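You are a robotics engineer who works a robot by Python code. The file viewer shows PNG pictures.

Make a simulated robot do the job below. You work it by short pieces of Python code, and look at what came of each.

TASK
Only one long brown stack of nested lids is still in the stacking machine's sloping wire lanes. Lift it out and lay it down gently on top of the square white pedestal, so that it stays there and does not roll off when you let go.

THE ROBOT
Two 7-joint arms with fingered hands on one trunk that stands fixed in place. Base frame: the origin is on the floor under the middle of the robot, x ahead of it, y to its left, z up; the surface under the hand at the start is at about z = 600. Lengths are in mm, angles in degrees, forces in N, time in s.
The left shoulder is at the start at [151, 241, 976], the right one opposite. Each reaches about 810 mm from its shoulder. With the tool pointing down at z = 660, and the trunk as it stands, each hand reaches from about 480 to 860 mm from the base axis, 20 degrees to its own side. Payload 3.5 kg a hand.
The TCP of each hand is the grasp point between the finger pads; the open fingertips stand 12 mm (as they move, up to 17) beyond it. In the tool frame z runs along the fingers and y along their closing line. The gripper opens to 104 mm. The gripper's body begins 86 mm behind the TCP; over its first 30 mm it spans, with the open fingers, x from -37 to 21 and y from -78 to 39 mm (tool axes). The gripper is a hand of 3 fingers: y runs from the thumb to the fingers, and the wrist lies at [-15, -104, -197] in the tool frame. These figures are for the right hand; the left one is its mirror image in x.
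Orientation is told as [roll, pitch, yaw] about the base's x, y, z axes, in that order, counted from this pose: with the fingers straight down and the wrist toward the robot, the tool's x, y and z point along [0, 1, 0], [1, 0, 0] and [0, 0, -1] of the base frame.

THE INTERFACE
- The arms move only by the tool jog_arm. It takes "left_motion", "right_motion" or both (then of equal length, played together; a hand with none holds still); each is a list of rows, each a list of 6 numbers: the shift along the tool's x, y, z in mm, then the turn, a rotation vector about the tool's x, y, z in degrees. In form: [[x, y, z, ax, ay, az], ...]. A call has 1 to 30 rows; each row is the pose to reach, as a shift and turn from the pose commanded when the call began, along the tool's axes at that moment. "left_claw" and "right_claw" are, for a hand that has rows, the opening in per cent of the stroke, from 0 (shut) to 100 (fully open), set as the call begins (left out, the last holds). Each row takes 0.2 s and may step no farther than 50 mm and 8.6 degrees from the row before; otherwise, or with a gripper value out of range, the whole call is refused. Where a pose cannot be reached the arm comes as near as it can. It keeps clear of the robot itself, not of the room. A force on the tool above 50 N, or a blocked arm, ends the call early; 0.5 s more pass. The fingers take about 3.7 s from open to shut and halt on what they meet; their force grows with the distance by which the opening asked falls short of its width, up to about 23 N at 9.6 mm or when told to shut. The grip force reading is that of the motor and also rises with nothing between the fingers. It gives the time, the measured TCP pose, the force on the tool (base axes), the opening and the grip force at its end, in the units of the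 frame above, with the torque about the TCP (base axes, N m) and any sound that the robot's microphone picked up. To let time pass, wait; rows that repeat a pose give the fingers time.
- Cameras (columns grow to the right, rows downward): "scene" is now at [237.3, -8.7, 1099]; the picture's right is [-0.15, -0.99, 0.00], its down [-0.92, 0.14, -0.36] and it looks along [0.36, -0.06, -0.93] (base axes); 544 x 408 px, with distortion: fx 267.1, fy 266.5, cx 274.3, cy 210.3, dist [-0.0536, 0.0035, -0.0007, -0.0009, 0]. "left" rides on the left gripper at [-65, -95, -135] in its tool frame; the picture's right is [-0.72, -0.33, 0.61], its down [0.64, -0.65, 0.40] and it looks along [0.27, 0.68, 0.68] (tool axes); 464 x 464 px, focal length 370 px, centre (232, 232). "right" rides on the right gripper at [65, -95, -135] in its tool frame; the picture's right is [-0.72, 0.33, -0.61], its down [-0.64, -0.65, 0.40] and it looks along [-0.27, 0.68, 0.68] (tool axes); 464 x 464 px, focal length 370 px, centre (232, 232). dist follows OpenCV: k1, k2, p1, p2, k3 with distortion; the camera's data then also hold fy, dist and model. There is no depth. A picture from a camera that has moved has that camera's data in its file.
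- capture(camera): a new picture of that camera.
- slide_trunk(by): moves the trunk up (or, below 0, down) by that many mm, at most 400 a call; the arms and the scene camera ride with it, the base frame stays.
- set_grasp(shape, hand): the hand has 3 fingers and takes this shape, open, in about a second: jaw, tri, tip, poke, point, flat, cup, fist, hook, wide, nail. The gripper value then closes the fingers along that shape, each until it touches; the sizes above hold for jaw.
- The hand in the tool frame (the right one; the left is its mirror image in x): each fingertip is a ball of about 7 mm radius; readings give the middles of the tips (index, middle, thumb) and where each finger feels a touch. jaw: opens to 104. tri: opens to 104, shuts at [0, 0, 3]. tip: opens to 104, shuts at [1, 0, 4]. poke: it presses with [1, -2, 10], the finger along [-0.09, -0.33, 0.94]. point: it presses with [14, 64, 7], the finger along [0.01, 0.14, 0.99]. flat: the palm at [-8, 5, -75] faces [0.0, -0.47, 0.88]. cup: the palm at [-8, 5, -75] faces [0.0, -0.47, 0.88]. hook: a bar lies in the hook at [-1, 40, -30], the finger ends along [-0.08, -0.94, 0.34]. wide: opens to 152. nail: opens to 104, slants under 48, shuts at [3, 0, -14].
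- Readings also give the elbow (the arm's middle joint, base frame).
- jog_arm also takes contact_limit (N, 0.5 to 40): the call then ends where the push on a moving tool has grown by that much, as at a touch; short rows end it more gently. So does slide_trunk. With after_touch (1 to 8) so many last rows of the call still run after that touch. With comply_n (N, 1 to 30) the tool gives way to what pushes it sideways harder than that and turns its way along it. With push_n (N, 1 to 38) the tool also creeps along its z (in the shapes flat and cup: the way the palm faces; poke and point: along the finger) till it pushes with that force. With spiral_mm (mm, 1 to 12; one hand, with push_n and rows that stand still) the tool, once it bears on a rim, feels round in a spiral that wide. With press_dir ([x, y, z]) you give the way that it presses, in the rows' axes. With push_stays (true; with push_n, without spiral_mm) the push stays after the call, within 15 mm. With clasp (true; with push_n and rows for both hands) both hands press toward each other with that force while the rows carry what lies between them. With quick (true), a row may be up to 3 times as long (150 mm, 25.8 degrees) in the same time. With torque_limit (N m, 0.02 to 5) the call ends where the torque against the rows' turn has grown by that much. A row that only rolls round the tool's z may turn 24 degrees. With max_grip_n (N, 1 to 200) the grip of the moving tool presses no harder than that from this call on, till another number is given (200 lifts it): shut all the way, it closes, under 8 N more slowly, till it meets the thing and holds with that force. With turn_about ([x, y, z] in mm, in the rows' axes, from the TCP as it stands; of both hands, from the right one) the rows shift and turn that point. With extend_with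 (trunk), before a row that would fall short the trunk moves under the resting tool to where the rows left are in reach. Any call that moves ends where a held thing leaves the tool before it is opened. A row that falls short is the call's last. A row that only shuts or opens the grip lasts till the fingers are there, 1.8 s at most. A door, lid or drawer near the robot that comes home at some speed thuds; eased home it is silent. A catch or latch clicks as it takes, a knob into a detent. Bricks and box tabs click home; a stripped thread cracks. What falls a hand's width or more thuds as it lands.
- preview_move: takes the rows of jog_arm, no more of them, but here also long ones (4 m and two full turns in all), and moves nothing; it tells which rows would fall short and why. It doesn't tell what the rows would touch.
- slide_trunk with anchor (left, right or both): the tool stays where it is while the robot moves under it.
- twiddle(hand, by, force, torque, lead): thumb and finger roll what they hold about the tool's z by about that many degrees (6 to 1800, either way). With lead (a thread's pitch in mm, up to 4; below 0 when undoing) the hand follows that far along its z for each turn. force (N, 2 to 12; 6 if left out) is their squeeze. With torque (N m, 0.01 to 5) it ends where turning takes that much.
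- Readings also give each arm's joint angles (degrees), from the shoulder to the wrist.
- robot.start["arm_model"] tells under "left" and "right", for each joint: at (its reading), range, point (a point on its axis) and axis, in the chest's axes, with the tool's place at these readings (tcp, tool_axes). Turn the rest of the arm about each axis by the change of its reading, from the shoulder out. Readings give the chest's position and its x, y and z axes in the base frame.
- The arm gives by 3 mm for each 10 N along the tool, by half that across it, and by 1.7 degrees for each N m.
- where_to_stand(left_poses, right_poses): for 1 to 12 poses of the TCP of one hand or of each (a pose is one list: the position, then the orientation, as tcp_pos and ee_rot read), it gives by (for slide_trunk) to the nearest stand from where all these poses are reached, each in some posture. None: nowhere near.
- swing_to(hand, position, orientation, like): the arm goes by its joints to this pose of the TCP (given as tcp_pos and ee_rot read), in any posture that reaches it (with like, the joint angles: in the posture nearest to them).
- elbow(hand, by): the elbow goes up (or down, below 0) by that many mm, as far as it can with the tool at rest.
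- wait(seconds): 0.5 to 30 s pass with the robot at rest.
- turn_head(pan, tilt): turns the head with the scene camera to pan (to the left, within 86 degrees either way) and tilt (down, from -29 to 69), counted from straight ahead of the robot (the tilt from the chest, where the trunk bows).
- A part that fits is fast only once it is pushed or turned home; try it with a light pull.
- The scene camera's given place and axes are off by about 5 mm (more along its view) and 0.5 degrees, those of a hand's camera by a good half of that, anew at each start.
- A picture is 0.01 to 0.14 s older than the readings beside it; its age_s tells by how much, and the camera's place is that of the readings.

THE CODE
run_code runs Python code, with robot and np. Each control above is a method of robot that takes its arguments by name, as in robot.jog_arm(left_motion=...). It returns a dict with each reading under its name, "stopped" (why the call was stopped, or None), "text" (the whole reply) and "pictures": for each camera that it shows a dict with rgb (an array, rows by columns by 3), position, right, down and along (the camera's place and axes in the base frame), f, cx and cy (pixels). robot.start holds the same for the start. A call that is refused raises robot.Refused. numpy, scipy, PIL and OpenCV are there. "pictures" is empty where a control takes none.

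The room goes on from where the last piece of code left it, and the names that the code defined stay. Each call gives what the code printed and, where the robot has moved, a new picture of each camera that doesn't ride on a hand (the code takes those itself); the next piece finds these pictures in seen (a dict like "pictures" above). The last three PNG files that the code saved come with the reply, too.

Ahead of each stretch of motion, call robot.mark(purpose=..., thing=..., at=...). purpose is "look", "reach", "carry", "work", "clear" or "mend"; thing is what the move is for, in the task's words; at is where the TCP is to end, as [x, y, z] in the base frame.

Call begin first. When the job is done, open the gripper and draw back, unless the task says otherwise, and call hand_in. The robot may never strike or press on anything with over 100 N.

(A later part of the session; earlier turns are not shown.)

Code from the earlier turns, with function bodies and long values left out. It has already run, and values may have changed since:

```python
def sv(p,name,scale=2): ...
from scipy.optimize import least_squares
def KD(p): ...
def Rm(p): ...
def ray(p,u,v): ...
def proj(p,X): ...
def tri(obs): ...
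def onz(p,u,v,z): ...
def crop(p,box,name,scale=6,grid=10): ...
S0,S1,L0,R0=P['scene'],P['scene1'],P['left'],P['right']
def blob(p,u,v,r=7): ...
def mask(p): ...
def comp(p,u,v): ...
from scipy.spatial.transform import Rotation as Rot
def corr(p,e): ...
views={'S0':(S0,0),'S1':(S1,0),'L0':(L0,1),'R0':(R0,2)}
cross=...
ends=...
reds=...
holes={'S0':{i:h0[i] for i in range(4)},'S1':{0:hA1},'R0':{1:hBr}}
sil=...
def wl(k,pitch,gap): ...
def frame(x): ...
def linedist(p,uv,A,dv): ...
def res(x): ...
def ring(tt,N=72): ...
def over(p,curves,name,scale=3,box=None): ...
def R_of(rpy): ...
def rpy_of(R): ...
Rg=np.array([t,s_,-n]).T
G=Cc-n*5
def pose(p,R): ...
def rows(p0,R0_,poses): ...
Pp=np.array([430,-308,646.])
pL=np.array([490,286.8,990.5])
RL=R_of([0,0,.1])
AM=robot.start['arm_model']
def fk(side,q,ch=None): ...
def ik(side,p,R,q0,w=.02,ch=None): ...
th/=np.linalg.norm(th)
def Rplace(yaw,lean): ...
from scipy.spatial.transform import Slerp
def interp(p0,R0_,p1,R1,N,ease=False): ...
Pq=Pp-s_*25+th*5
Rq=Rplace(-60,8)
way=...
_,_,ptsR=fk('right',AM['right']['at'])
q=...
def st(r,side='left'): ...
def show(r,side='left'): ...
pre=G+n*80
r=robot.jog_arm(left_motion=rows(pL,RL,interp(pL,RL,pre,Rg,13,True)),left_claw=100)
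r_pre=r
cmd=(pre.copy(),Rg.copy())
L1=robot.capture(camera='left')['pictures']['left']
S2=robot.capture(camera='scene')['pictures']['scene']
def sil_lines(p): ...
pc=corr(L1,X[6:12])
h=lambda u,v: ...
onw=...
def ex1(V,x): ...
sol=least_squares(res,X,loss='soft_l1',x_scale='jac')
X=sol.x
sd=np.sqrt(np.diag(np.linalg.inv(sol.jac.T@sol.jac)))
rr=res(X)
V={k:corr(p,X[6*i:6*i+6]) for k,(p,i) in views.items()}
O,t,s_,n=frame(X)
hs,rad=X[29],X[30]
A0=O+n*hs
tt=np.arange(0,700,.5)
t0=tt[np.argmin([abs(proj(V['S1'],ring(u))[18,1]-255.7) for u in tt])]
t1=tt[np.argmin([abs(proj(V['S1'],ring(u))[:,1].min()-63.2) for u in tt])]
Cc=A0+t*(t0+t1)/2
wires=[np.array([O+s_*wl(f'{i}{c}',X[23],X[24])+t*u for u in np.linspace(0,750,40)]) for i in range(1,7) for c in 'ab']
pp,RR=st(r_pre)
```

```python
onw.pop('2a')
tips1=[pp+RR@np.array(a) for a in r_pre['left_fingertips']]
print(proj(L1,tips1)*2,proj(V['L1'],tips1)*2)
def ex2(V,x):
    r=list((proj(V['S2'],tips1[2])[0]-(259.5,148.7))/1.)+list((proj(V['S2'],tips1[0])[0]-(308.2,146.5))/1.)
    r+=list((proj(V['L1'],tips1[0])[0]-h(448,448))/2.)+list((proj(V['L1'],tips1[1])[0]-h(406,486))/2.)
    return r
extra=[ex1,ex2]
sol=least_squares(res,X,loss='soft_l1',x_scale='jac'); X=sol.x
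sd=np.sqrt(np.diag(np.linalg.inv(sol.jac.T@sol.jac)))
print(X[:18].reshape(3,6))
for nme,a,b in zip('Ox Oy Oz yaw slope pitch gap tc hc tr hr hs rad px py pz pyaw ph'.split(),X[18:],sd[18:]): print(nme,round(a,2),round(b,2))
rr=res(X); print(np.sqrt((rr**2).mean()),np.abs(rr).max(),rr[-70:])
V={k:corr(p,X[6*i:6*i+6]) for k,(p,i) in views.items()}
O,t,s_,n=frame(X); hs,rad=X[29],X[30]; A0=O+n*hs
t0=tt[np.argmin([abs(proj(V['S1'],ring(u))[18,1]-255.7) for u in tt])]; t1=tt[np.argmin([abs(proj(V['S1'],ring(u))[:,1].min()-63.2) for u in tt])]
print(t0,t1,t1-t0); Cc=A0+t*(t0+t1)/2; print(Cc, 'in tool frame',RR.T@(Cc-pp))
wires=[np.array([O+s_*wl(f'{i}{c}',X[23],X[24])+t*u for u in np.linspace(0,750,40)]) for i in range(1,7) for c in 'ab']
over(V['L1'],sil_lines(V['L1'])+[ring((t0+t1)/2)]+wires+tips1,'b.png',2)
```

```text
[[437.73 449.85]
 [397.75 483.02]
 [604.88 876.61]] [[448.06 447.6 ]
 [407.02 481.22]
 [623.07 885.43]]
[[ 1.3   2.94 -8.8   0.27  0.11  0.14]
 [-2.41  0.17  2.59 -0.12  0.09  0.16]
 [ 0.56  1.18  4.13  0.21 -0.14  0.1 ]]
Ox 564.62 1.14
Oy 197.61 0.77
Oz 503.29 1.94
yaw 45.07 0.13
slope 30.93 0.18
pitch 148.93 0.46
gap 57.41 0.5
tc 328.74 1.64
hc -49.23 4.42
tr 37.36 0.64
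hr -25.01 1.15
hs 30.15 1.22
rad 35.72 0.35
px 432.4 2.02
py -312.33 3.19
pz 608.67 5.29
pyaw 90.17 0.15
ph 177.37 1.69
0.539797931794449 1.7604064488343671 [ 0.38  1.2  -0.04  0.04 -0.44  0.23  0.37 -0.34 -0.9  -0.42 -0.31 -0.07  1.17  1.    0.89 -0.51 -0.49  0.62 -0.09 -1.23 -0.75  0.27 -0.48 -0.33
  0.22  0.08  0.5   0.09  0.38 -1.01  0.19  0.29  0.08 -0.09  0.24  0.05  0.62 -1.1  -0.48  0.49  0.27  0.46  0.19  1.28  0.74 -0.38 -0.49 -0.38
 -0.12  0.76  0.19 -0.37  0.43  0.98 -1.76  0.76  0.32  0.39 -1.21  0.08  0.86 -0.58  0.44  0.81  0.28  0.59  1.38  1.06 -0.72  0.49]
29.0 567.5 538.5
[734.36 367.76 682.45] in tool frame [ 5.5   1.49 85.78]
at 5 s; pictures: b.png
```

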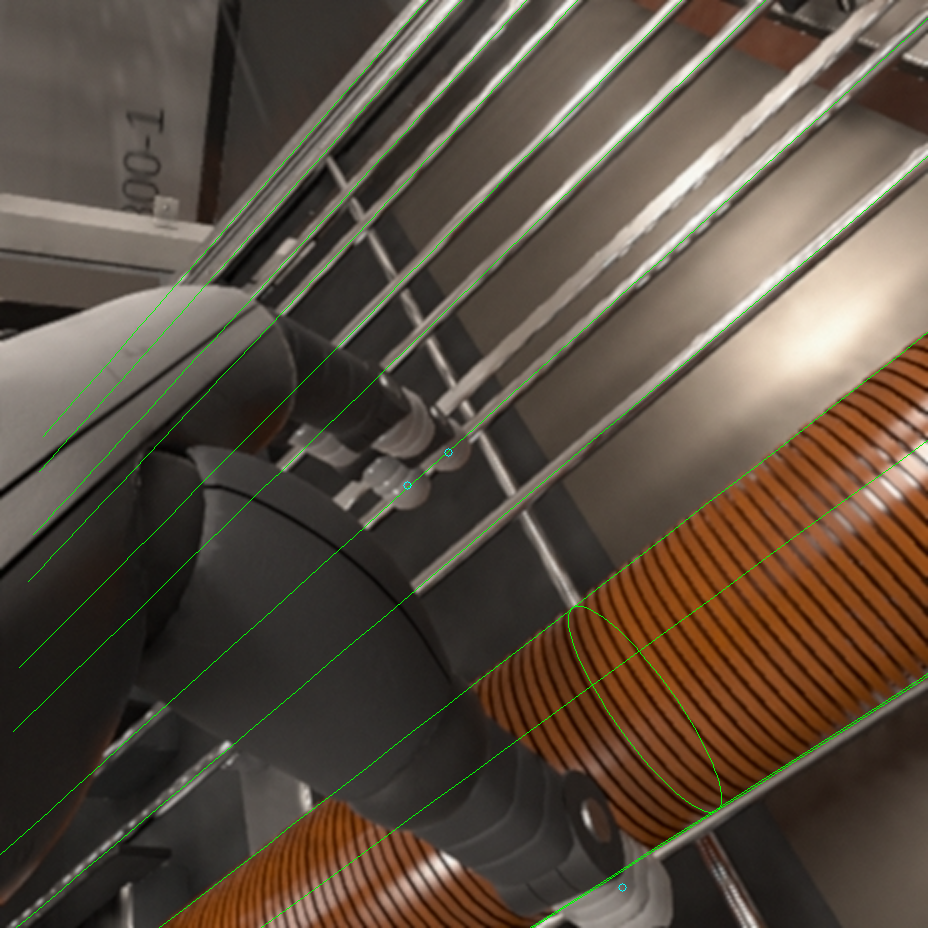

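```python
Rg=np.array([t,s_,-n]).T
G=Cc-n*6-t*1.3-s_*.7
robot.mark(purpose="reach",thing="brown stack of lids",at=[float(a) for a in G])
r=robot.jog_arm(left_motion=rows(*cmd,interp(*cmd,G,Rg,8,True)))
cmd=(G.copy(),Rg.copy()); show(r); r_g=r
L2=robot.capture(camera='left')['pictures']['left']; S3=robot.capture(camera='scene')['pictures']['scene']
pc=corr(L2,X[6:12])
over(pc,sil_lines(pc)+[ring((t0+t1)/2)]+wires[2:6],'b.png',2)
crop(S3,(200,80,360,220),'a.png',6)
```

```text
stopped None clock 6.6
  tcp_pos [734.5, 370.2, 674.1]
  ee_rot [30.7, 0.3, -45.1]
  ft_force [0.1, -0.3, 0.5]
  torque [0.01, -0.03, -0.01]
  width 103.7
  grasp_force 0.1
  fingertips [[-5.7, 57.5, 2.8], [11.0, 59.5, 3.7], [0.1, -58.7, 2.6]]
  joint angles [78.8, 51.6, -62.0, 78.1, 58.2, -41.9, -27.6]
  elbow [337.1, 462.4, 875.2]
  left joints allow a turn about the tool's z of: [70.0, -170.0]
  chest position: [132.9, -0.1, 984.5]
at 7 s; pictures: scene, b.png, a.png
```

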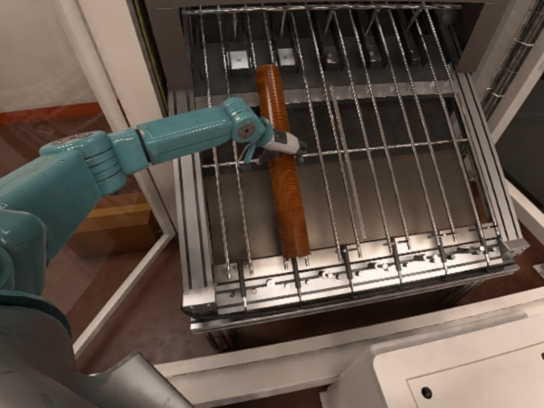

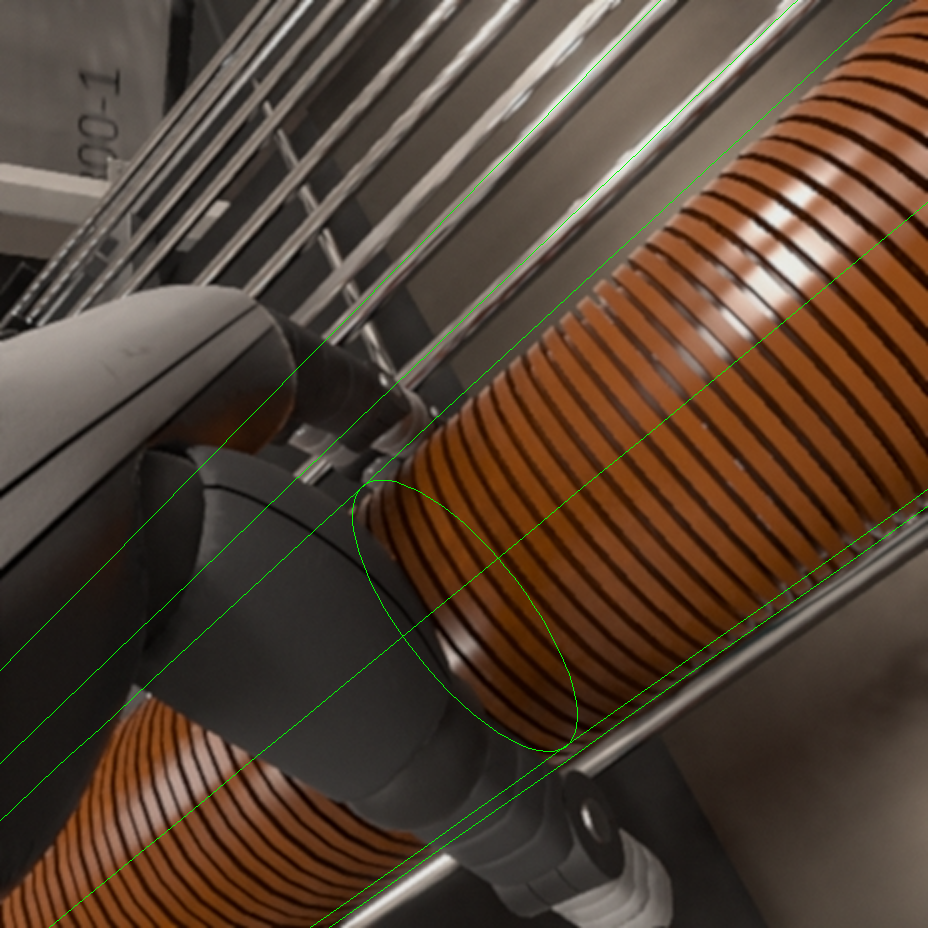

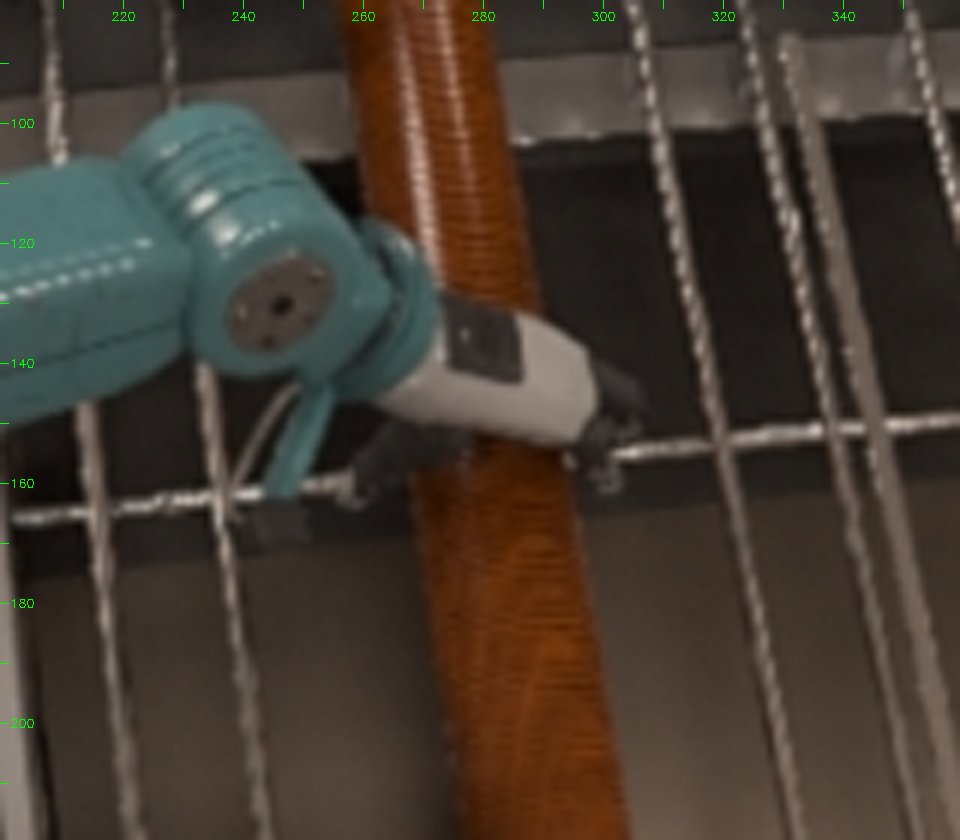

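```python
views['L2']=(L2,1); views['S3']=(S3,0)
sil['L2']=[h(*a) for a in [(912,0),(800,103),(690,203),(590,293),(470,402),(0,903),(927,497),(800,585),(600,727),(420,850)]]
pg,Rgm=st(r_g); tips2=[pg+Rgm@np.array(a) for a in r_g['left_fingertips']]
sil['L2'].pop(5)
def ex3(V,x):
    O,t,s_,n=frame(x); r=[]
    for k,D in {'3a':[h(803,0),h(600,200),h(410,380)],'3b':[h(672,0),h(335,335)],'4a':[h(517,0),h(250,287)],'4b':[h(452,0),h(203,282)]}.items():
        for uv in D:
            e,kk=linedist(V['L2'],uv,O+s_*wl(k,x[23],x[24]),t); r.append(e/kk*370/1.)
    r+=list((proj(V['S3'],tips2[2])[0]-(258,161.3))/.8)+list((proj(V['S3'],tips2[0])[0]-(300.7,159))/.8)
    return r
extra=[ex1,ex2,ex3]
sol=least_squares(res,X,loss='soft_l1',x_scale='jac'); X=sol.x
sd=np.sqrt(np.diag(np.linalg.inv(sol.jac.T@sol.jac)))
print(X[:18].reshape(3,6))
for nme,a,b in zip('Ox Oy Oz yaw slope pitch gap tc hc tr hr hs rad px py pz pyaw ph'.split(),X[18:],sd[18:]): print(nme,round(a,2),round(b,2))
rr=res(X); print(np.sqrt((rr**2).mean()),np.abs(rr).max(),rr[-80:])
V={k:corr(p,X[6*i:6*i+6]) for k,(p,i) in views.items()}
O,t,s_,n=frame(X); hs,rad=X[29],X[30]; A0=O+n*hs
t0=tt[np.argmin([abs(proj(V['S1'],ring(u))[18,1]-255.7) for u in tt])]; t1=tt[np.argmin([abs(proj(V['S1'],ring(u))[:,1].min()-63.2) for u in tt])]
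print(t0,t1,t1-t0); Cc=A0+t*(t0+t1)/2; print(Cc, 'in tool frame',Rgm.T@(Cc-pg))
for L,rq in((L0,robot.start),(L1,r_pre),(L2,r_g)):
    a,b=st(rq); print(b.T@(L['position']-a), b.T@L['along'])
```

```text
[[ 1.05  3.29 -9.09  0.32 -0.05 -0.03]
 [-2.84 -0.55  1.71 -0.16 -0.06  0.06]
 [ 0.73  1.65  4.14  0.43 -0.29  0.02]]
Ox 566.13 1.03
Oy 196.9 0.73
Oz 499.44 1.65
yaw 44.85 0.12
slope 30.96 0.17
pitch 149.77 0.42
gap 57.86 0.5
tc 330.02 1.63
hc -48.37 4.55
tr 37.04 0.66
hr -24.23 1.16
hs 28.09 0.76
rad 36.44 0.22
px 431.28 1.98
py -315.09 3.12
pz 606.42 5.3
pyaw 90.0 0.15
ph 178.27 1.68
0.6732452178135302 2.4387606358816973 [ 0.8   0.6   0.47 -0.68 -0.54  0.68 -0.4  -1.64 -1.22  0.06  0.44  0.52  0.99  0.74  1.03  0.42  0.53 -0.6   0.65  0.79 -0.25 -0.66 -0.65 -0.22
 -0.1   0.48 -0.2   0.15 -1.58 -0.3  -0.25 -0.09 -0.07  0.14 -1.37 -0.79  0.6  -0.27 -0.27 -0.43 -0.07 -0.06 -0.7  -1.32 -0.81 -0.2   1.55  0.15
  0.39  0.2   2.44  2.26  2.04  0.49 -0.53 -1.15 -0.55  0.51 -0.06  0.24 -1.39  0.26  0.35  1.1  -1.82  0.9  -0.13 -0.08 -1.42 -0.27  0.57 -0.81
 -0.28  0.31  0.37  0.83  1.38  2.14 -1.44  0.08]
29.0 571.5 542.5
[738.41 368.3  677.99] in tool frame [ 3.23  4.09 -2.63]
[ -65.13  -95.81 -133.9 ] [0.27 0.68 0.68]
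[ -66.26  -93.55 -135.53] [0.27 0.68 0.68]
[ -63.28  -93.77 -133.76] [0.27 0.68 0.68]
at 7 s; pictures: none, as the robot has not moved
```

```python
G2=cmd[0]+cmd[1]@np.array([1.8,3.3,4.5])
robot.mark(purpose="reach",thing="brown stack of lids",at=[float(a) for a in G2])
ps=interp(*cmd,G2,cmd[1],2)+[(G2,cmd[1])]*8
r=robot.jog_arm(left_motion=rows(*cmd,ps),left_claw=0)
cmd=(G2.copy(),cmd[1]); show(r); r_c=r
L3=robot.capture(camera='left')['pictures']['left']; sv(L3,'a.png',2)
```

```text
stopped None clock 8.8
  tcp_pos [740.1, 370.3, 673.6]
  ee_rot [30.7, 0.3, -45.1]
  ft_force [0.7, 0.0, 0.3]
  torque [0.02, 0.01, 0.01]
  width 62.9
  grasp_force 22.4
  fingertips [[-6.1, 39.8, 3.7], [11.4, 41.2, 4.4], [0.2, -39.8, 3.9]]
  joint angles [79.1, 50.7, -62.1, 76.6, 58.6, -41.6, -28.6]
  elbow [336.3, 458.1, 878.3]
  left_touch: [[-5.6, 37.4, 3.6], [10.7, 36.9, 2.7], [0.3, -34.7, 1.4]]
  left joints allow a turn about the tool's z of: [60.0, -160.0]
  chest position: [132.9, -0.1, 984.5]
at 9 s; pictures: scene, a.png
```

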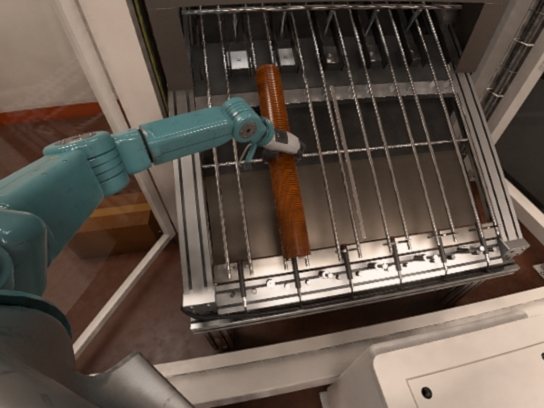

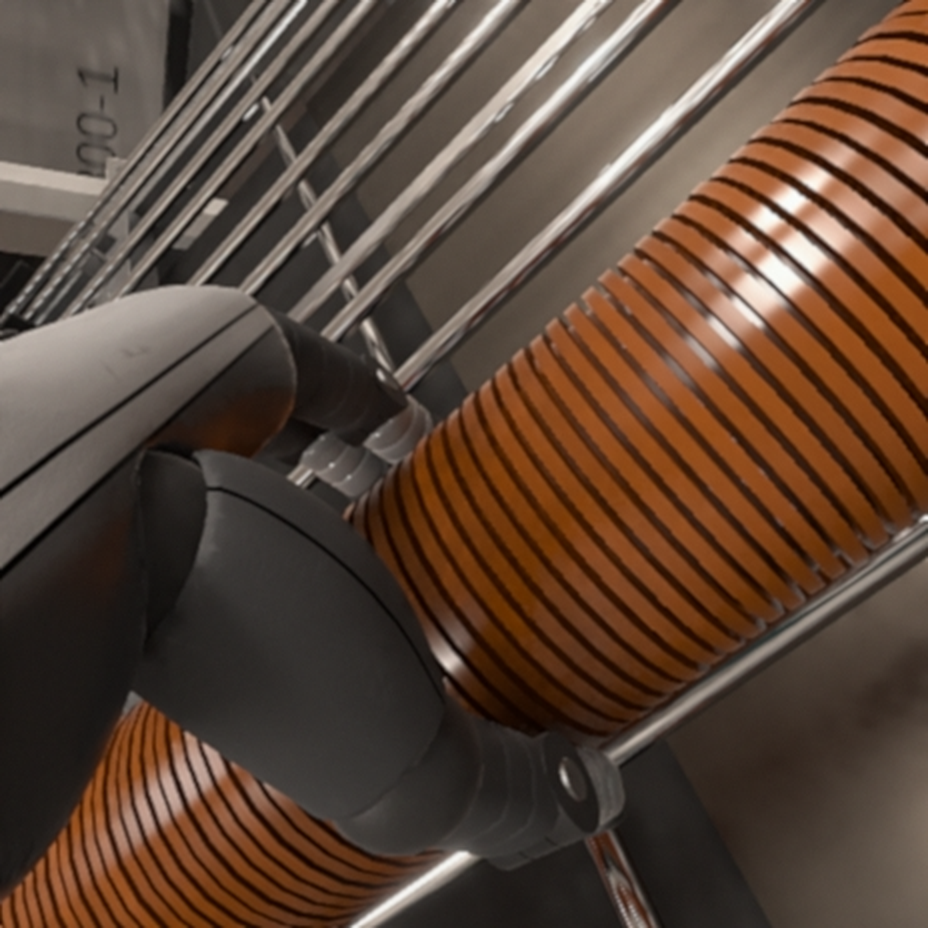

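```python
U=cmd[0]+n*60+t*6
robot.mark(purpose="carry",thing="brown stack of lids",at=[float(a) for a in U])
ps=interp(*cmd,U,cmd[1],9,True)+[(U,cmd[1])]*2
r=robot.jog_arm(left_motion=rows(*cmd,ps))
cmd=(U.copy(),cmd[1]); show(r); r_u=r
print([k for k in r.keys()])
L4=robot.capture(camera='left')['pictures']['left']; sv(L4,'a.png',2)
S4=robot.capture(camera='scene')['pictures']['scene']; sv(S4,'b.png',2)
```

```text
stopped None clock 11.2
  tcp_pos [721.2, 351.7, 728.2]
  ee_rot [30.7, 0.3, -44.8]
  ft_force [-0.8, -0.5, -3.9]
  torque [0.01, 0.04, -0.03]
  width 62.6
  grasp_force 23.2
  fingertips [[-6.1, 39.8, 3.7], [11.4, 41.2, 4.4], [-0.9, -40.3, 2.7]]
  joint angles [83.5, 55.0, -62.2, 88.3, 56.9, -49.8, -20.7]
  elbow [331.2, 474.9, 895.4]
  left_touch: [[-6.2, 36.5, 3.6], [10.7, 36.2, 3.4], [-0.6, -35.2, 1.1]]
  left joints allow a turn about the tool's z of: [90.0, -190.0]
  chest position: [133.3, -0.0, 984.0]
['stopped', 'text', 'clock', 'left_tcp_pos', 'left_ee_rot', 'left_ft_force', 'left_mean force', 'left_torque', 'left_width', 'left_grasp_force', 'left_shape', 'left_fingertips', 'left_touch', 'left_joint angles', 'left_elbow', 'right_tcp_pos', 'right_ee_rot', 'right_ft_force', 'right_mean force', 'right_torque', 'right_width', 'right_grasp_force', 'right_shape', 'right_fingertips', 'right_joint angles', 'right_elbow', "left joints allow a turn about the tool's z of", 'trunk travel left (down, up)', 'chest position', 'chest axes', 'head pan, tilt', 'pictures']
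at 11 s; pictures: scene, a.png, b.png
```

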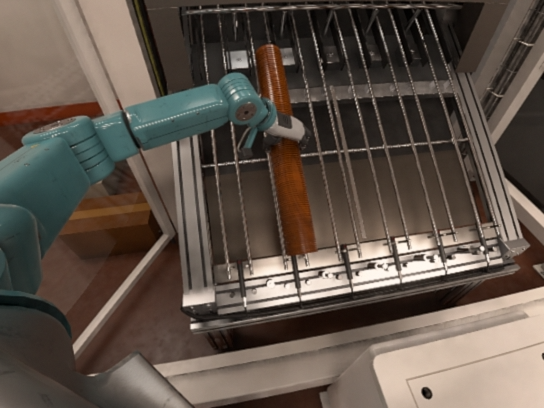

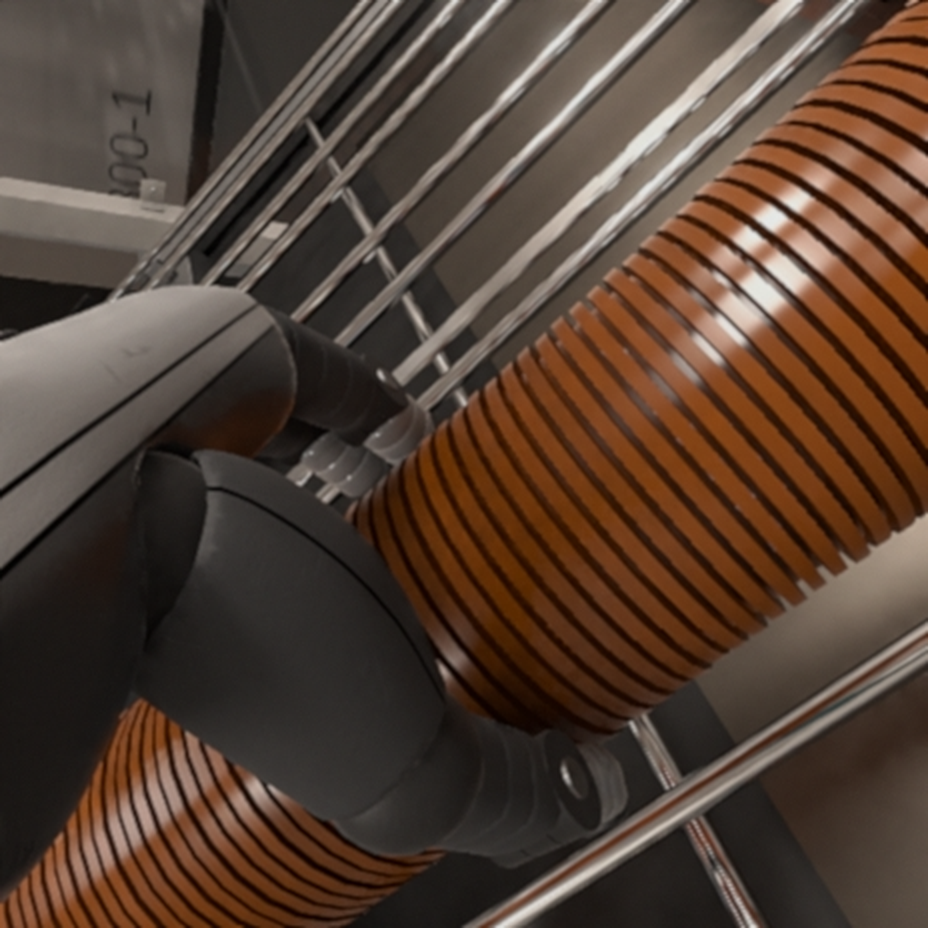

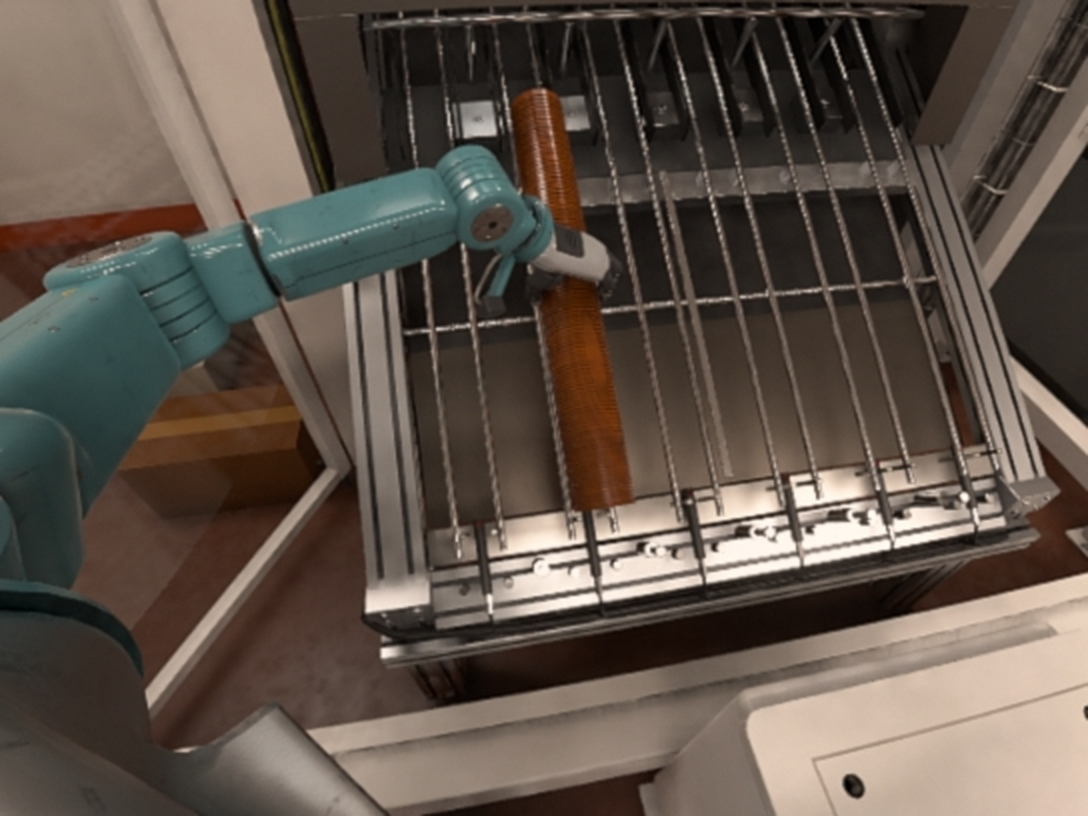

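```python
print(r_u['left_mean force'])
robot.mark(purpose="look",thing="square white pedestal",at=[float(a) for a in U])
r=robot.turn_head(pan=-42,tilt=54); show(r); r_h=r
S5=robot.capture(camera='scene')['pictures']['scene']; sv(S5,'a.png',2)
print({k:v for k,v in S5.items() if k!='rgb'})
```

```text
[-0.1, 0.27, -3.59]
stopped None clock 13.1
  tcp_pos [721.2, 351.6, 728.0]
  ee_rot [30.8, 0.2, -45.0]
  ft_force [-0.1, -0.1, -4.6]
  torque [-0.01, -0.02, 0.0]
  width 62.6
  grasp_force 23.3
  fingertips [[-6.1, 39.8, 3.7], [11.4, 41.2, 4.4], [-0.8, -40.1, 2.8]]
  joint angles [83.5, 55.0, -62.2, 88.3, 56.9, -49.8, -20.7]
  elbow [328.3, 474.5, 896.0]
  left_touch: [[-5.9, 36.7, 3.7], [11.8, 35.6, 2.9], [0.4, -35.1, 1.1]]
  chest position: [133.3, -0.0, 984.0]
{'position': array([ 236.9,  -50.2, 1116.2]), 'right': array([-0.67, -0.74,  0.  ]), 'down': array([-0.6 ,  0.54, -0.59]), 'along': array([ 0.44, -0.39, -0.81]), 'f': 267.1, 'cx': 274.3, 'cy': 210.3, 'fy': 266.5, 'dist': array([-0.05,  0.  , -0.  , -0.  ,  0.  ]), 'model': 'radial', 'age_s': 0.039}
at 13 s; pictures: scene, a.png
```

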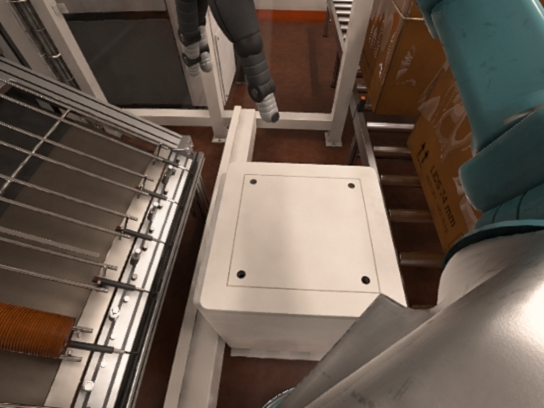

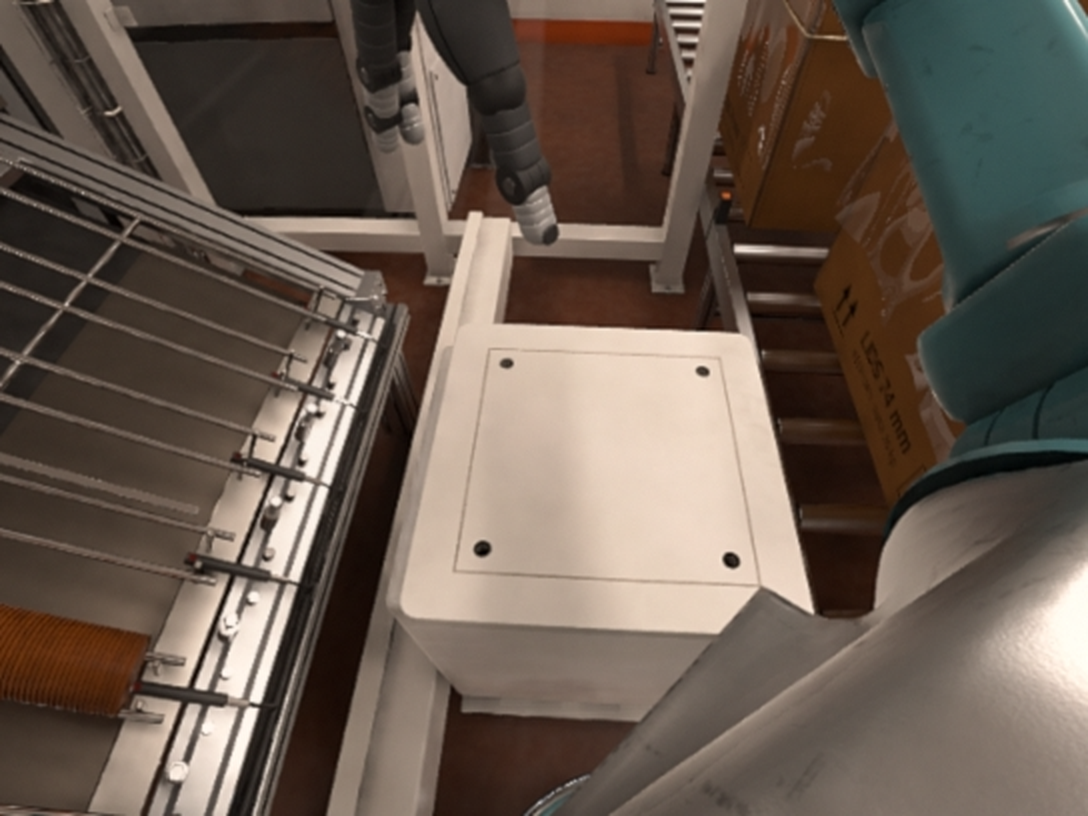

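```python
views['S5']=(S5,0)
holes['S5']={0:blob(S5,241,274,8),1:blob(S5,253,181.3,6),2:blob(S5,351.3,185.3,6),3:blob(S5,365.5,279.8,8)}
reds['S5']={4:h(238,458),3:h(193,558),5:h(278,376)}
ends['S5']={'2a':h(162,719),'2b':h(184,662),'3a':h(214,581),'3b':h(235,537),'4b':h(274,438),'5b':h(306,360)}
sol=least_squares(res,X,loss='soft_l1',x_scale='jac'); X=sol.x
sd=np.sqrt(np.diag(np.linalg.inv(sol.jac.T@sol.jac)))
print(X[:18].reshape(3,6))
for nme,a,b in zip('Ox Oy Oz yaw slope pitch gap tc hc tr hr hs rad px py pz pyaw ph'.split(),X[18:],sd[18:]): print(nme,round(a,2),round(b,2),end='; ')
rr=res(X); print(np.sqrt((rr**2).mean()),np.abs(rr).max())
V={k:corr(p,X[6*i:6*i+6]) for k,(p,i) in views.items()}
O,t,s_,n=frame(X); hs,rad=X[29],X[30]; A0=O+n*hs
# is the top level?
def ft(y):
    Rr=Rot.from_euler('xyz',y[3:6],degrees=True).as_matrix(); r=[]
    for v,D in holes.items():
        for k,uv in D.items():
            a=np.radians(90-90*k); r+=list(proj(V[v],y[:3]+Rr@[y[6]*np.cos(a),y[6]*np.sin(a),0])[0]-uv)
    return r
print('top',least_squares(ft,[430,-315,606,0,0,0,178]).x)
print('chest corner',tri([(V['S0'],489,282),(V['S5'],381,293.5)]))
for z in (250,350,450): print('box edge',z,[(onz(V['S5'],*h(*uv),z)-[X[31],X[32],0])@th for uv in [(815,285),(888,508)]])
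# stack in the hand
pu,Ru=st(r_u)
obs=[(corr(L4,X[6:12]),[h(*a) for a in [(912,2),(800,103),(690,205),(590,295),(470,404),(927,513),(800,602),(700,673),(620,733),(420,870)]],.8),
     (corr(S4,X[0:6]),[h(*a) for a in [(512,110),(521,180),(561,110),(579,200),(571,495),(633,495),(603,320)]],1.),
     (V['S5'],[h(*a) for a in [(0,604),(145,634),(0,700),(115,715)]],1.)]
def fh(y,pu,Ru,obs):
    A=pu+Ru@[0,y[0],y[1]]; d=Ru@np.array([1,np.radians(y[2]),np.radians(y[3])]); d/=np.linalg.norm(d); r=[]
    for p,D,sg in obs:
        for uv in D:
            e,kk=linedist(p,uv,A,d); r.append((abs(e)-rad)/sg)
    return np.array(r)
so=least_squares(fh,[0,-5,0,0],args=(pu,Ru,obs),loss='soft_l1'); print('in hand',so.x,so.fun); inh=so.x
```

```text
[[ 1.13  3.35 -8.7   0.29 -0.02  0.  ]
 [-2.8  -0.58  1.51 -0.13 -0.04  0.07]
 [ 0.67  1.54  4.4   0.39 -0.26  0.02]]
Ox 566.27 1.0; Oy 197.18 0.67; Oz 500.04 1.54; yaw 44.89 0.1; slope 30.96 0.16; pitch 149.65 0.38; gap 57.85 0.47; tc 329.38 1.57; hc -48.05 4.5; tr 36.51 0.61; hr -24.69 1.13; hs 27.96 0.74; rad 36.41 0.21; px 431.48 1.79; py -314.32 2.52; pz 607.06 4.47; pyaw 90.0 0.12; ph 178.01 1.41; 0.6930355130302878 2.517500868407497
top [ 431.36 -314.18  607.31   -0.01   -0.1     0.02  177.9 ]
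chest corner (array([ 225.43, -133.37,  953.44]), [0.2, 0.2])
box edge 250 [np.float64(-568.103059746018), np.float64(-554.0265007743012)]
box edge 350 [np.float64(-497.39639322290344), np.float64(-484.9354640703584)]
box edge 450 [np.float64(-426.68972669978905), np.float64(-415.8444273664157)]
in hand [ 1.3  -2.41  0.42  1.42] [-0.84 -0.16  0.1   0.85  1.67  0.67  0.51  0.55  1.2   0.27 -3.54 -1.   -1.89 -0.01 -2.96  1.45  2.71 -0.32 -1.17  1.41 -0.99]
at 13 s; pictures: none, as the robot has not moved
```

```python
Pc=np.array([X[31],X[32],X[33]])
pR,RRt=st(r_h,'right'); print(pR)
def plan(yaw,lean,b,a=0,N=26):
    Rq=Rplace(yaw,lean); yh=R_of([0,0,yaw])[:,1]; xh=R_of([0,0,yaw])[:,0]
    Pq=Pc-yh*b+xh*a+[0,0,rad-3]; H=Pq+[0,0,35]
    B=[cmd[0],cmd[0]+np.array([-110,-150,45]),H+np.array([70,150,60]),H]
    sl=Slerp([0,1],Rot.from_matrix([cmd[1],Rq])); ps=[]
    for i in range(1,N+1):
        u=i/N; u=u*u*(3-2*u)*.6+.4*u
        p=(1-u)**3*B[0]+3*u*(1-u)**2*B[1]+3*u*u*(1-u)*B[2]+u**3*B[3]
        w=min(1,u/.8); w=w*w*(3-2*w)
        ps.append((p,sl(w).as_matrix()))
    return Pq,Rq,H,ps
pR2=pR+np.array([140,-200,20])
for cfg in [(-60,8,20),(-60,8,30),(-55,8,30),(-60,6,30),(-50,8,35,5),(-60,5,40)]:
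    Pq,Rq,H,ps=plan(*cfg,N=27)
    psR=interp(pR,RRt,pR2,RRt,12,True); psR+=[psR[-1]]*(30-12)
    r=robot.preview_move(left_motion=rows(*cmd,ps+[(Pq-[0,0,10],Rq),(Pq-Rq[:,2]*40,Rq),(Pq-Rq[:,2]*80,Rq)]),right_motion=rows(pR,RRt,psR))
    print(cfg,r['text'][:300].split('\n')[0])
Pq,Rq,H,ps=plan(-60,8,30,N=30)
prev=cmd[0]
for p_,R_ in ps:
    pts=p_+np.outer(np.linspace(-272,272,41),R_[:,0])
    m=(pts-O)@t>-110
    cl=((pts[m]-O)@n).min()-rad if m.any() else None
    print(p_.round(),round(np.linalg.norm(p_-prev)),rpy_of(R_).round(),'lane',None if cl is None else round(cl),'near end',pts[0].round(),'over top',round(pts[:,2].min()-rad-Pc[2])); prev=p_
```

```text
[ 446.5 -180.1  983.8]
(-60, 8, 20) every row is in reach
(-60, 8, 30) every row is in reach
(-55, 8, 30) every row is in reach
(-60, 6, 30) every row is in reach
(-50, 8, 35, 5) every row is in reach
(-60, 5, 40) every row is in reach
[717. 345. 730.] 9 [ 31.  -0. -45.] lane 52 near end [552. 180. 591.] over top -53
[711. 336. 733.] 11 [ 31.  -0. -45.] lane 59 near end [545. 171. 593.] over top -50
[703. 325. 735.] 14 [ 30.  -0. -45.] lane 67 near end [537. 159. 597.] over top -46
[695. 311. 738.] 16 [ 30.  -0. -45.] lane 75 near end [527. 146. 602.] over top -42
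[685. 295. 740.] 19 [ 29.  -0. -46.] lane 83 near end [515. 130. 607.] over top -36
[674. 277. 743.] 21 [ 28.  -0. -46.] lane 90 near end [502. 111. 614.] over top -30
[663. 257. 745.] 23 [ 27.  -1. -47.] lane 98 near end [486.  91. 621.] over top -22
[651. 235. 746.] 26 [ 25.  -1. -48.] lane 104 near end [470.  68. 629.] over top -14
[638. 210. 747.] 28 [ 24.  -1. -49.] lane 110 near end [452.  44. 638.] over top -5
[625. 183. 748.] 30 [ 22.  -2. -50.] lane 116 near end [433.  18. 648.] over top 5
[611. 155. 748.] 31 [ 19.  -2. -51.] lane 121 near end [413.  -9. 658.] over top 15
[597. 126. 747.] 33 [ 17.  -3. -52.] lane 125 near end [393. -37. 668.] over top 25
[583.  95. 746.] 34 [ 14.  -3. -53.] lane 129 near end [373. -65. 678.] over top 35
[568.  64. 744.] 35 [ 12.  -4. -55.] lane 133 near end [354. -94. 688.] over top 44
[554.  32. 741.] 35 [ 10.  -5. -56.] lane 138 near end [ 335. -122.  696.] over top 53
[540.  -0. 738.] 35 [  7.  -5. -57.] lane 142 near end [ 317. -151.  703.] over top 60
[527. -31. 734.] 34 [  5.  -6. -58.] lane 147 near end [ 299. -178.  709.] over top 66
[514. -62. 730.] 34 [  4.  -7. -58.] lane 152 near end [ 283. -206.  713.] over top 70
[501. -92. 725.] 32 [  2.  -7. -59.] lane 158 near end [ 269. -232.  715.] over top 72
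[ 489. -120.  720.] 31 [  1.  -8. -60.] lane 164 near end [ 255. -258.  716.] over top 72
[ 478. -146.  715.] 29 [  0.  -8. -60.] lane 171 near end [ 243. -283.  714.] over top 70
[ 468. -171.  710.] 27 [  0.  -8. -60.] lane 178 near end [ 232. -307.  710.] over top 66
[ 458. -193.  705.] 25 [  0.  -8. -60.] lane 185 near end [ 223. -329.  705.] over top 61
[ 450. -214.  700.] 23 [  0.  -8. -60.] lane 191 near end [ 214. -350.  700.] over top 56
[ 442. -232.  695.] 20 [  0.  -8. -60.] lane 196 near end [ 206. -368.  695.] over top 51
[ 435. -248.  690.] 18 [  0.  -8. -60.] lane 200 near end [ 199. -384.  690.] over top 46
[ 429. -261.  685.] 15 [  0.  -8. -60.] lane 204 near end [ 193. -397.  685.] over top 42
[ 424. -272.  682.] 13 [  0.  -8. -60.] lane 206 near end [ 188. -408.  682.] over top 38
[ 420. -281.  678.] 11 [  0.  -8. -60.] lane 208 near end [ 184. -417.  678.] over top 35
[ 416. -288.  675.] 8 [  0.  -8. -60.] lane 210 near end [ 181. -424.  675.] over top 32
at 13 s; pictures: scene
```

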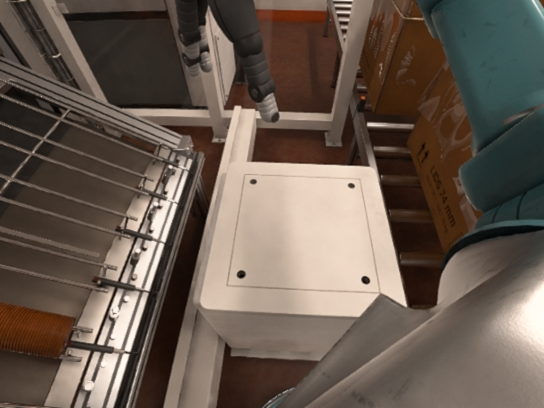

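```python
def plan(yaw,lean,b,a=0,N=30):
    Rq=Rplace(yaw,lean); yh=R_of([0,0,yaw])[:,1]; xh=R_of([0,0,yaw])[:,0]
    Pq=Pc-yh*b+xh*a+[0,0,rad-3]; H=Pq+[0,0,28]
    B=[cmd[0],cmd[0]+np.array([-100,-125,95]),H+np.array([55,120,70]),H]
    sl=Slerp([0,1],Rot.from_matrix([cmd[1],Rq])); ps=[]
    for i in range(1,N+1):
        u=i/N; u=u*u*(3-2*u)*.7+.3*u
        p=(1-u)**3*B[0]+3*u*(1-u)**2*B[1]+3*u*u*(1-u)*B[2]+u**3*B[3]
        w=min(1,u/.72); w=w*w*(3-2*w)
        ps.append((p,sl(w).as_matrix()))
    return Pq,Rq,H,ps
Pq,Rq,H,ps=plan(-58,7,28)
ml=mp=1e9
for p_,R_ in ps:
    pts=p_+np.outer(np.linspace(-272,272,41),R_[:,0]); m=(pts-O)@t>-110
    if m.any(): ml=min(ml,((pts[m]-O)@n).min()-rad)
    m=(np.abs((pts-Pc)@th)<260)&(np.abs((pts-Pc)@s_)<260)
    if m.any() and np.linalg.norm(p_-H)>100: mp=min(mp,pts[m,2].min()-rad-Pc[2])
psR=interp(pR,RRt,pR2,RRt,14,True); psR+=[psR[-1]]*16
rl,rr_=rows(*cmd,ps),rows(pR,RRt,psR)
pv=robot.preview_move(left_motion=rl,right_motion=rr_)['text']; print(ml,mp,pv)
if pv.startswith('every row') and ml>45 and mp>45:
    robot.mark(purpose="carry",thing="brown stack of lids",at=[float(a) for a in Pq])
    r=robot.jog_arm(left_motion=rl,right_motion=rr_); cmd=(H.copy(),Rq.copy()); show(r); r_H=r
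    print(r['right_tcp_pos'],H,rpy_of(Rq))
    L6=robot.capture(camera='left')['pictures']['left']; sv(L6,'a.png',2)
    S6=robot.capture(camera='scene')['pictures']['scene']; sv(S6,'b.png',2)
    R6=robot.capture(camera='right')['pictures']['right']; sv(R6,'c.png',2)
```

```text
52.04148971592816 32.297649765429355 every row is in reach
left fingertips at the last pose, as now bent (base frame): [[432.0, -328.0, 669.0], [447.0, -319.0, 669.0], [395.0, -257.0, 660.0]]
right fingertips at the last pose, as now bent (base frame): [[644.0, -374.0, 1000.0], [645.0, -391.0, 999.0], [527.0, -380.0, 1001.0]]
at 13 s; pictures: scene
```

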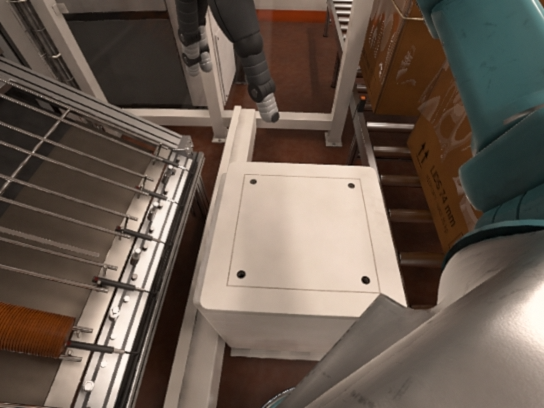

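```python
robot.mark(purpose="carry",thing="brown stack of lids",at=[float(a) for a in Pq])
r=robot.jog_arm(left_motion=rl,right_motion=rr_); cmd=(H.copy(),Rq.copy()); show(r); r_H=r
print(r['right_tcp_pos'],H,rpy_of(Rq))
L6=robot.capture(camera='left')['pictures']['left']; sv(L6,'a.png',2)
S6=robot.capture(camera='scene')['pictures']['scene']; sv(S6,'b.png',2)
```

```text
stopped None clock 19.4
  tcp_pos [416.8, -289.6, 668.1]
  ee_rot [-0.2, -6.8, -58.0]
  ft_force [-0.3, 0.1, -4.5]
  torque [0.0, 0.02, 0.03]
  width 62.6
  grasp_force 23.5
  fingertips [[-6.1, 39.8, 3.7], [11.4, 41.2, 4.4], [-0.8, -40.1, 2.8]]
  joint angles [81.3, -21.1, -90.2, 80.0, 29.2, -63.3, 47.8]
  elbow [383.4, 103.6, 839.2]
  left_touch: [[-5.3, 36.1, 4.5], [11.0, 36.1, 3.1], [-0.4, -34.9, 1.4]]
  left joints allow a turn about the tool's z of: [50.0, -10.0]
  right joints allow a turn about the tool's z of: [120.0, -10.0]
  chest position: [133.0, -0.3, 984.3]
[588.4, -379.5, 1002.1] [ 416.64 -290.58  668.48] [  0.  -7. -58.]
at 19 s; pictures: scene, a.png, b.png
```

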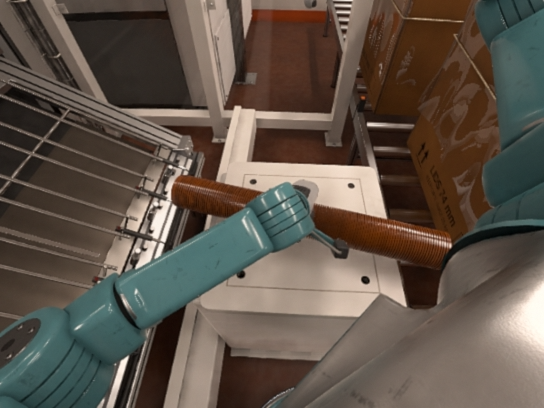

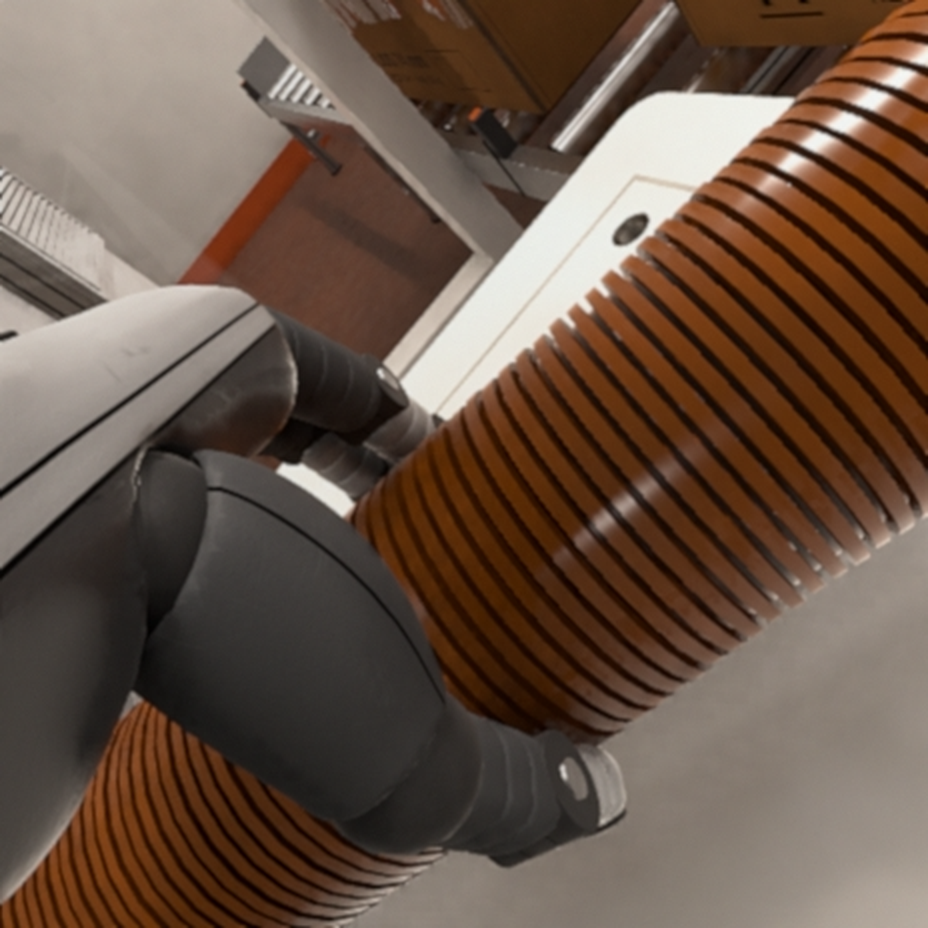

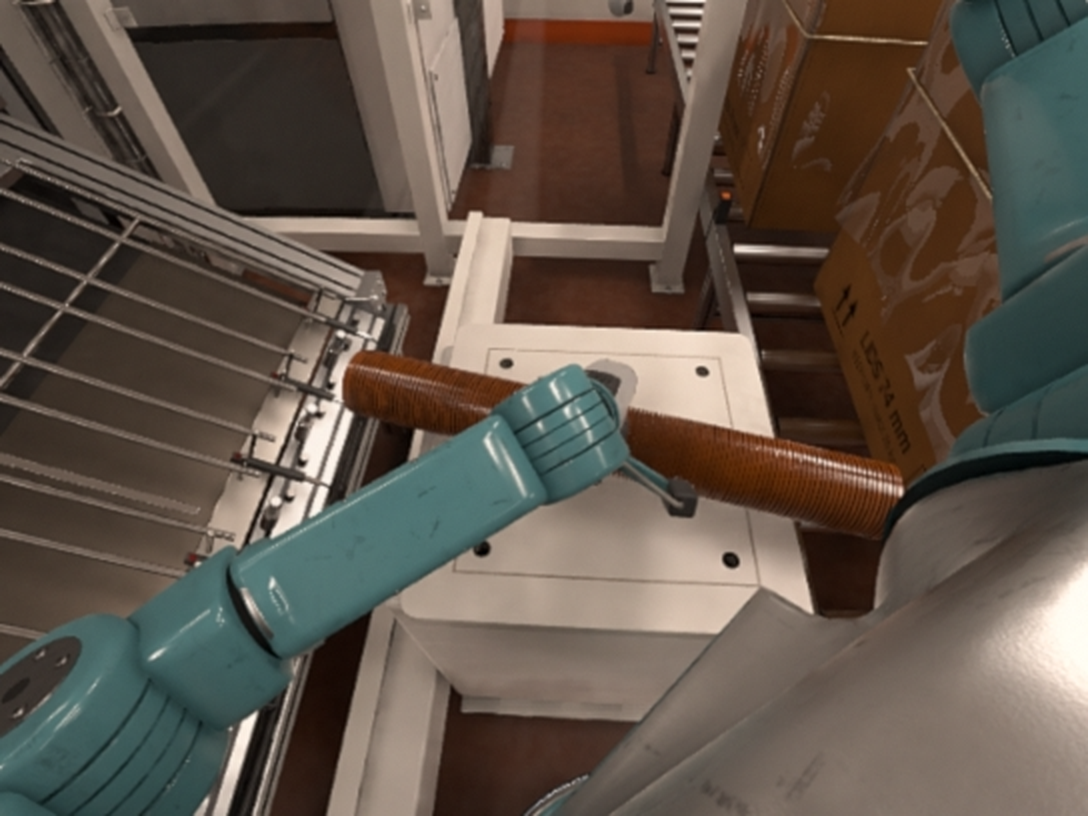

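```python
views['L6']=(L6,1); holes['L6']={2:blob(L6,315.3,114.5,14)}
sol=least_squares(res,X,loss='soft_l1',x_scale='jac'); X=sol.x
sd=np.sqrt(np.diag(np.linalg.inv(sol.jac.T@sol.jac))); print(X[30:36],sd[30:36])
V={k:corr(p,X[6*i:6*i+6]) for k,(p,i) in views.items()}
pH,RH=st(r_H)
obs=[(V['L6'],[h(*a) for a in [(912,0),(800,98),(690,201),(590,292),(470,401),(927,515),(800,603),(700,674),(620,733),(420,870)]],.8),
     (corr(S6,X[0:6]),[h(*a) for a in [(372,351),(510,381),(640,409),(890,464),(360,414),(440,432),(700,495),(870,537)]],1.)]
so=least_squares(fh,[0,-5,0,0],args=(pH,RH,obs),loss='soft_l1'); print('in hand',so.x,so.fun)
```

```text
[  36.35  436.8  -322.46  591.37   89.99  182.57] [0.21 1.5  1.89 2.86 0.12 1.1 ]
in hand [-0.26 -5.79  0.5   0.95] [-0.78  0.17  0.02  0.36  0.86  0.06 -0.06  0.15  0.76  0.27 -0.98 -1.11 -0.78 -0.8  -1.01 -2.67 -2.5  -1.09]
at 19 s; pictures: none, as the robot has not moved
```

```python
dz=np.cumsum([3,4.5,4.5,4.5,4,3,2]+[1.35]*23)
ps=[(cmd[0]-[0,0,d],cmd[1]) for d in dz]
rl=rows(*cmd,ps); pv=robot.preview_move(left_motion=rl)['text']; print(dz[-1],pv)
if pv.startswith('every row'):
    robot.mark(purpose="carry",thing="brown stack of lids",at=[float(H[0]),float(H[1]),626.0])
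    r=robot.jog_arm(left_motion=rl,contact_limit=3.0); show(r); r_d=r
    L7=robot.capture(camera='left')['pictures']['left']; sv(L7,'a.png',2)
    S7=robot.capture(camera='scene')['pictures']['scene']; sv(S7,'b.png',2)
```

```text
56.55000000000003 every row is in reach
left fingertips at the last pose, as now bent (base frame): [[432.0, -327.0, 612.0], [447.0, -319.0, 612.0], [395.0, -257.0, 604.0]]
stopped stopped in row 18 (left hand): the force on the tool changed by as much as was asked; the commanded pose now lies on the row's line, as far along as the tool got clock 23.6
  tcp_pos [415.5, -290.4, 630.6]
  ee_rot [-0.3, -6.9, -58.1]
  ft_force [-0.8, 0.3, -1.8]
  torque [-0.01, 0.06, -0.01]
  width 62.6
  grasp_force 23.2
  fingertips [[-6.1, 39.8, 3.7], [11.4, 41.2, 4.4], [-0.8, -40.1, 2.8]]
  joint angles [74.9, -20.9, -90.8, 76.3, 24.1, -59.9, 45.4]
  elbow [369.5, 107.3, 813.0]
  left_touch: [[-5.4, 35.4, 3.6], [10.5, 36.2, 3.3], [-0.2, -34.4, 1.3]]
  left joints allow a turn about the tool's z of: [50.0, -10.0]
  chest position: [133.1, -0.4, 982.4]
  stopped in row 18 (left hand): the force on the tool changed by as much as was asked; the commanded pose now lies on the row's line, as far along as the tool got
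at 24 s; pictures: scene, a.png, b.png
```

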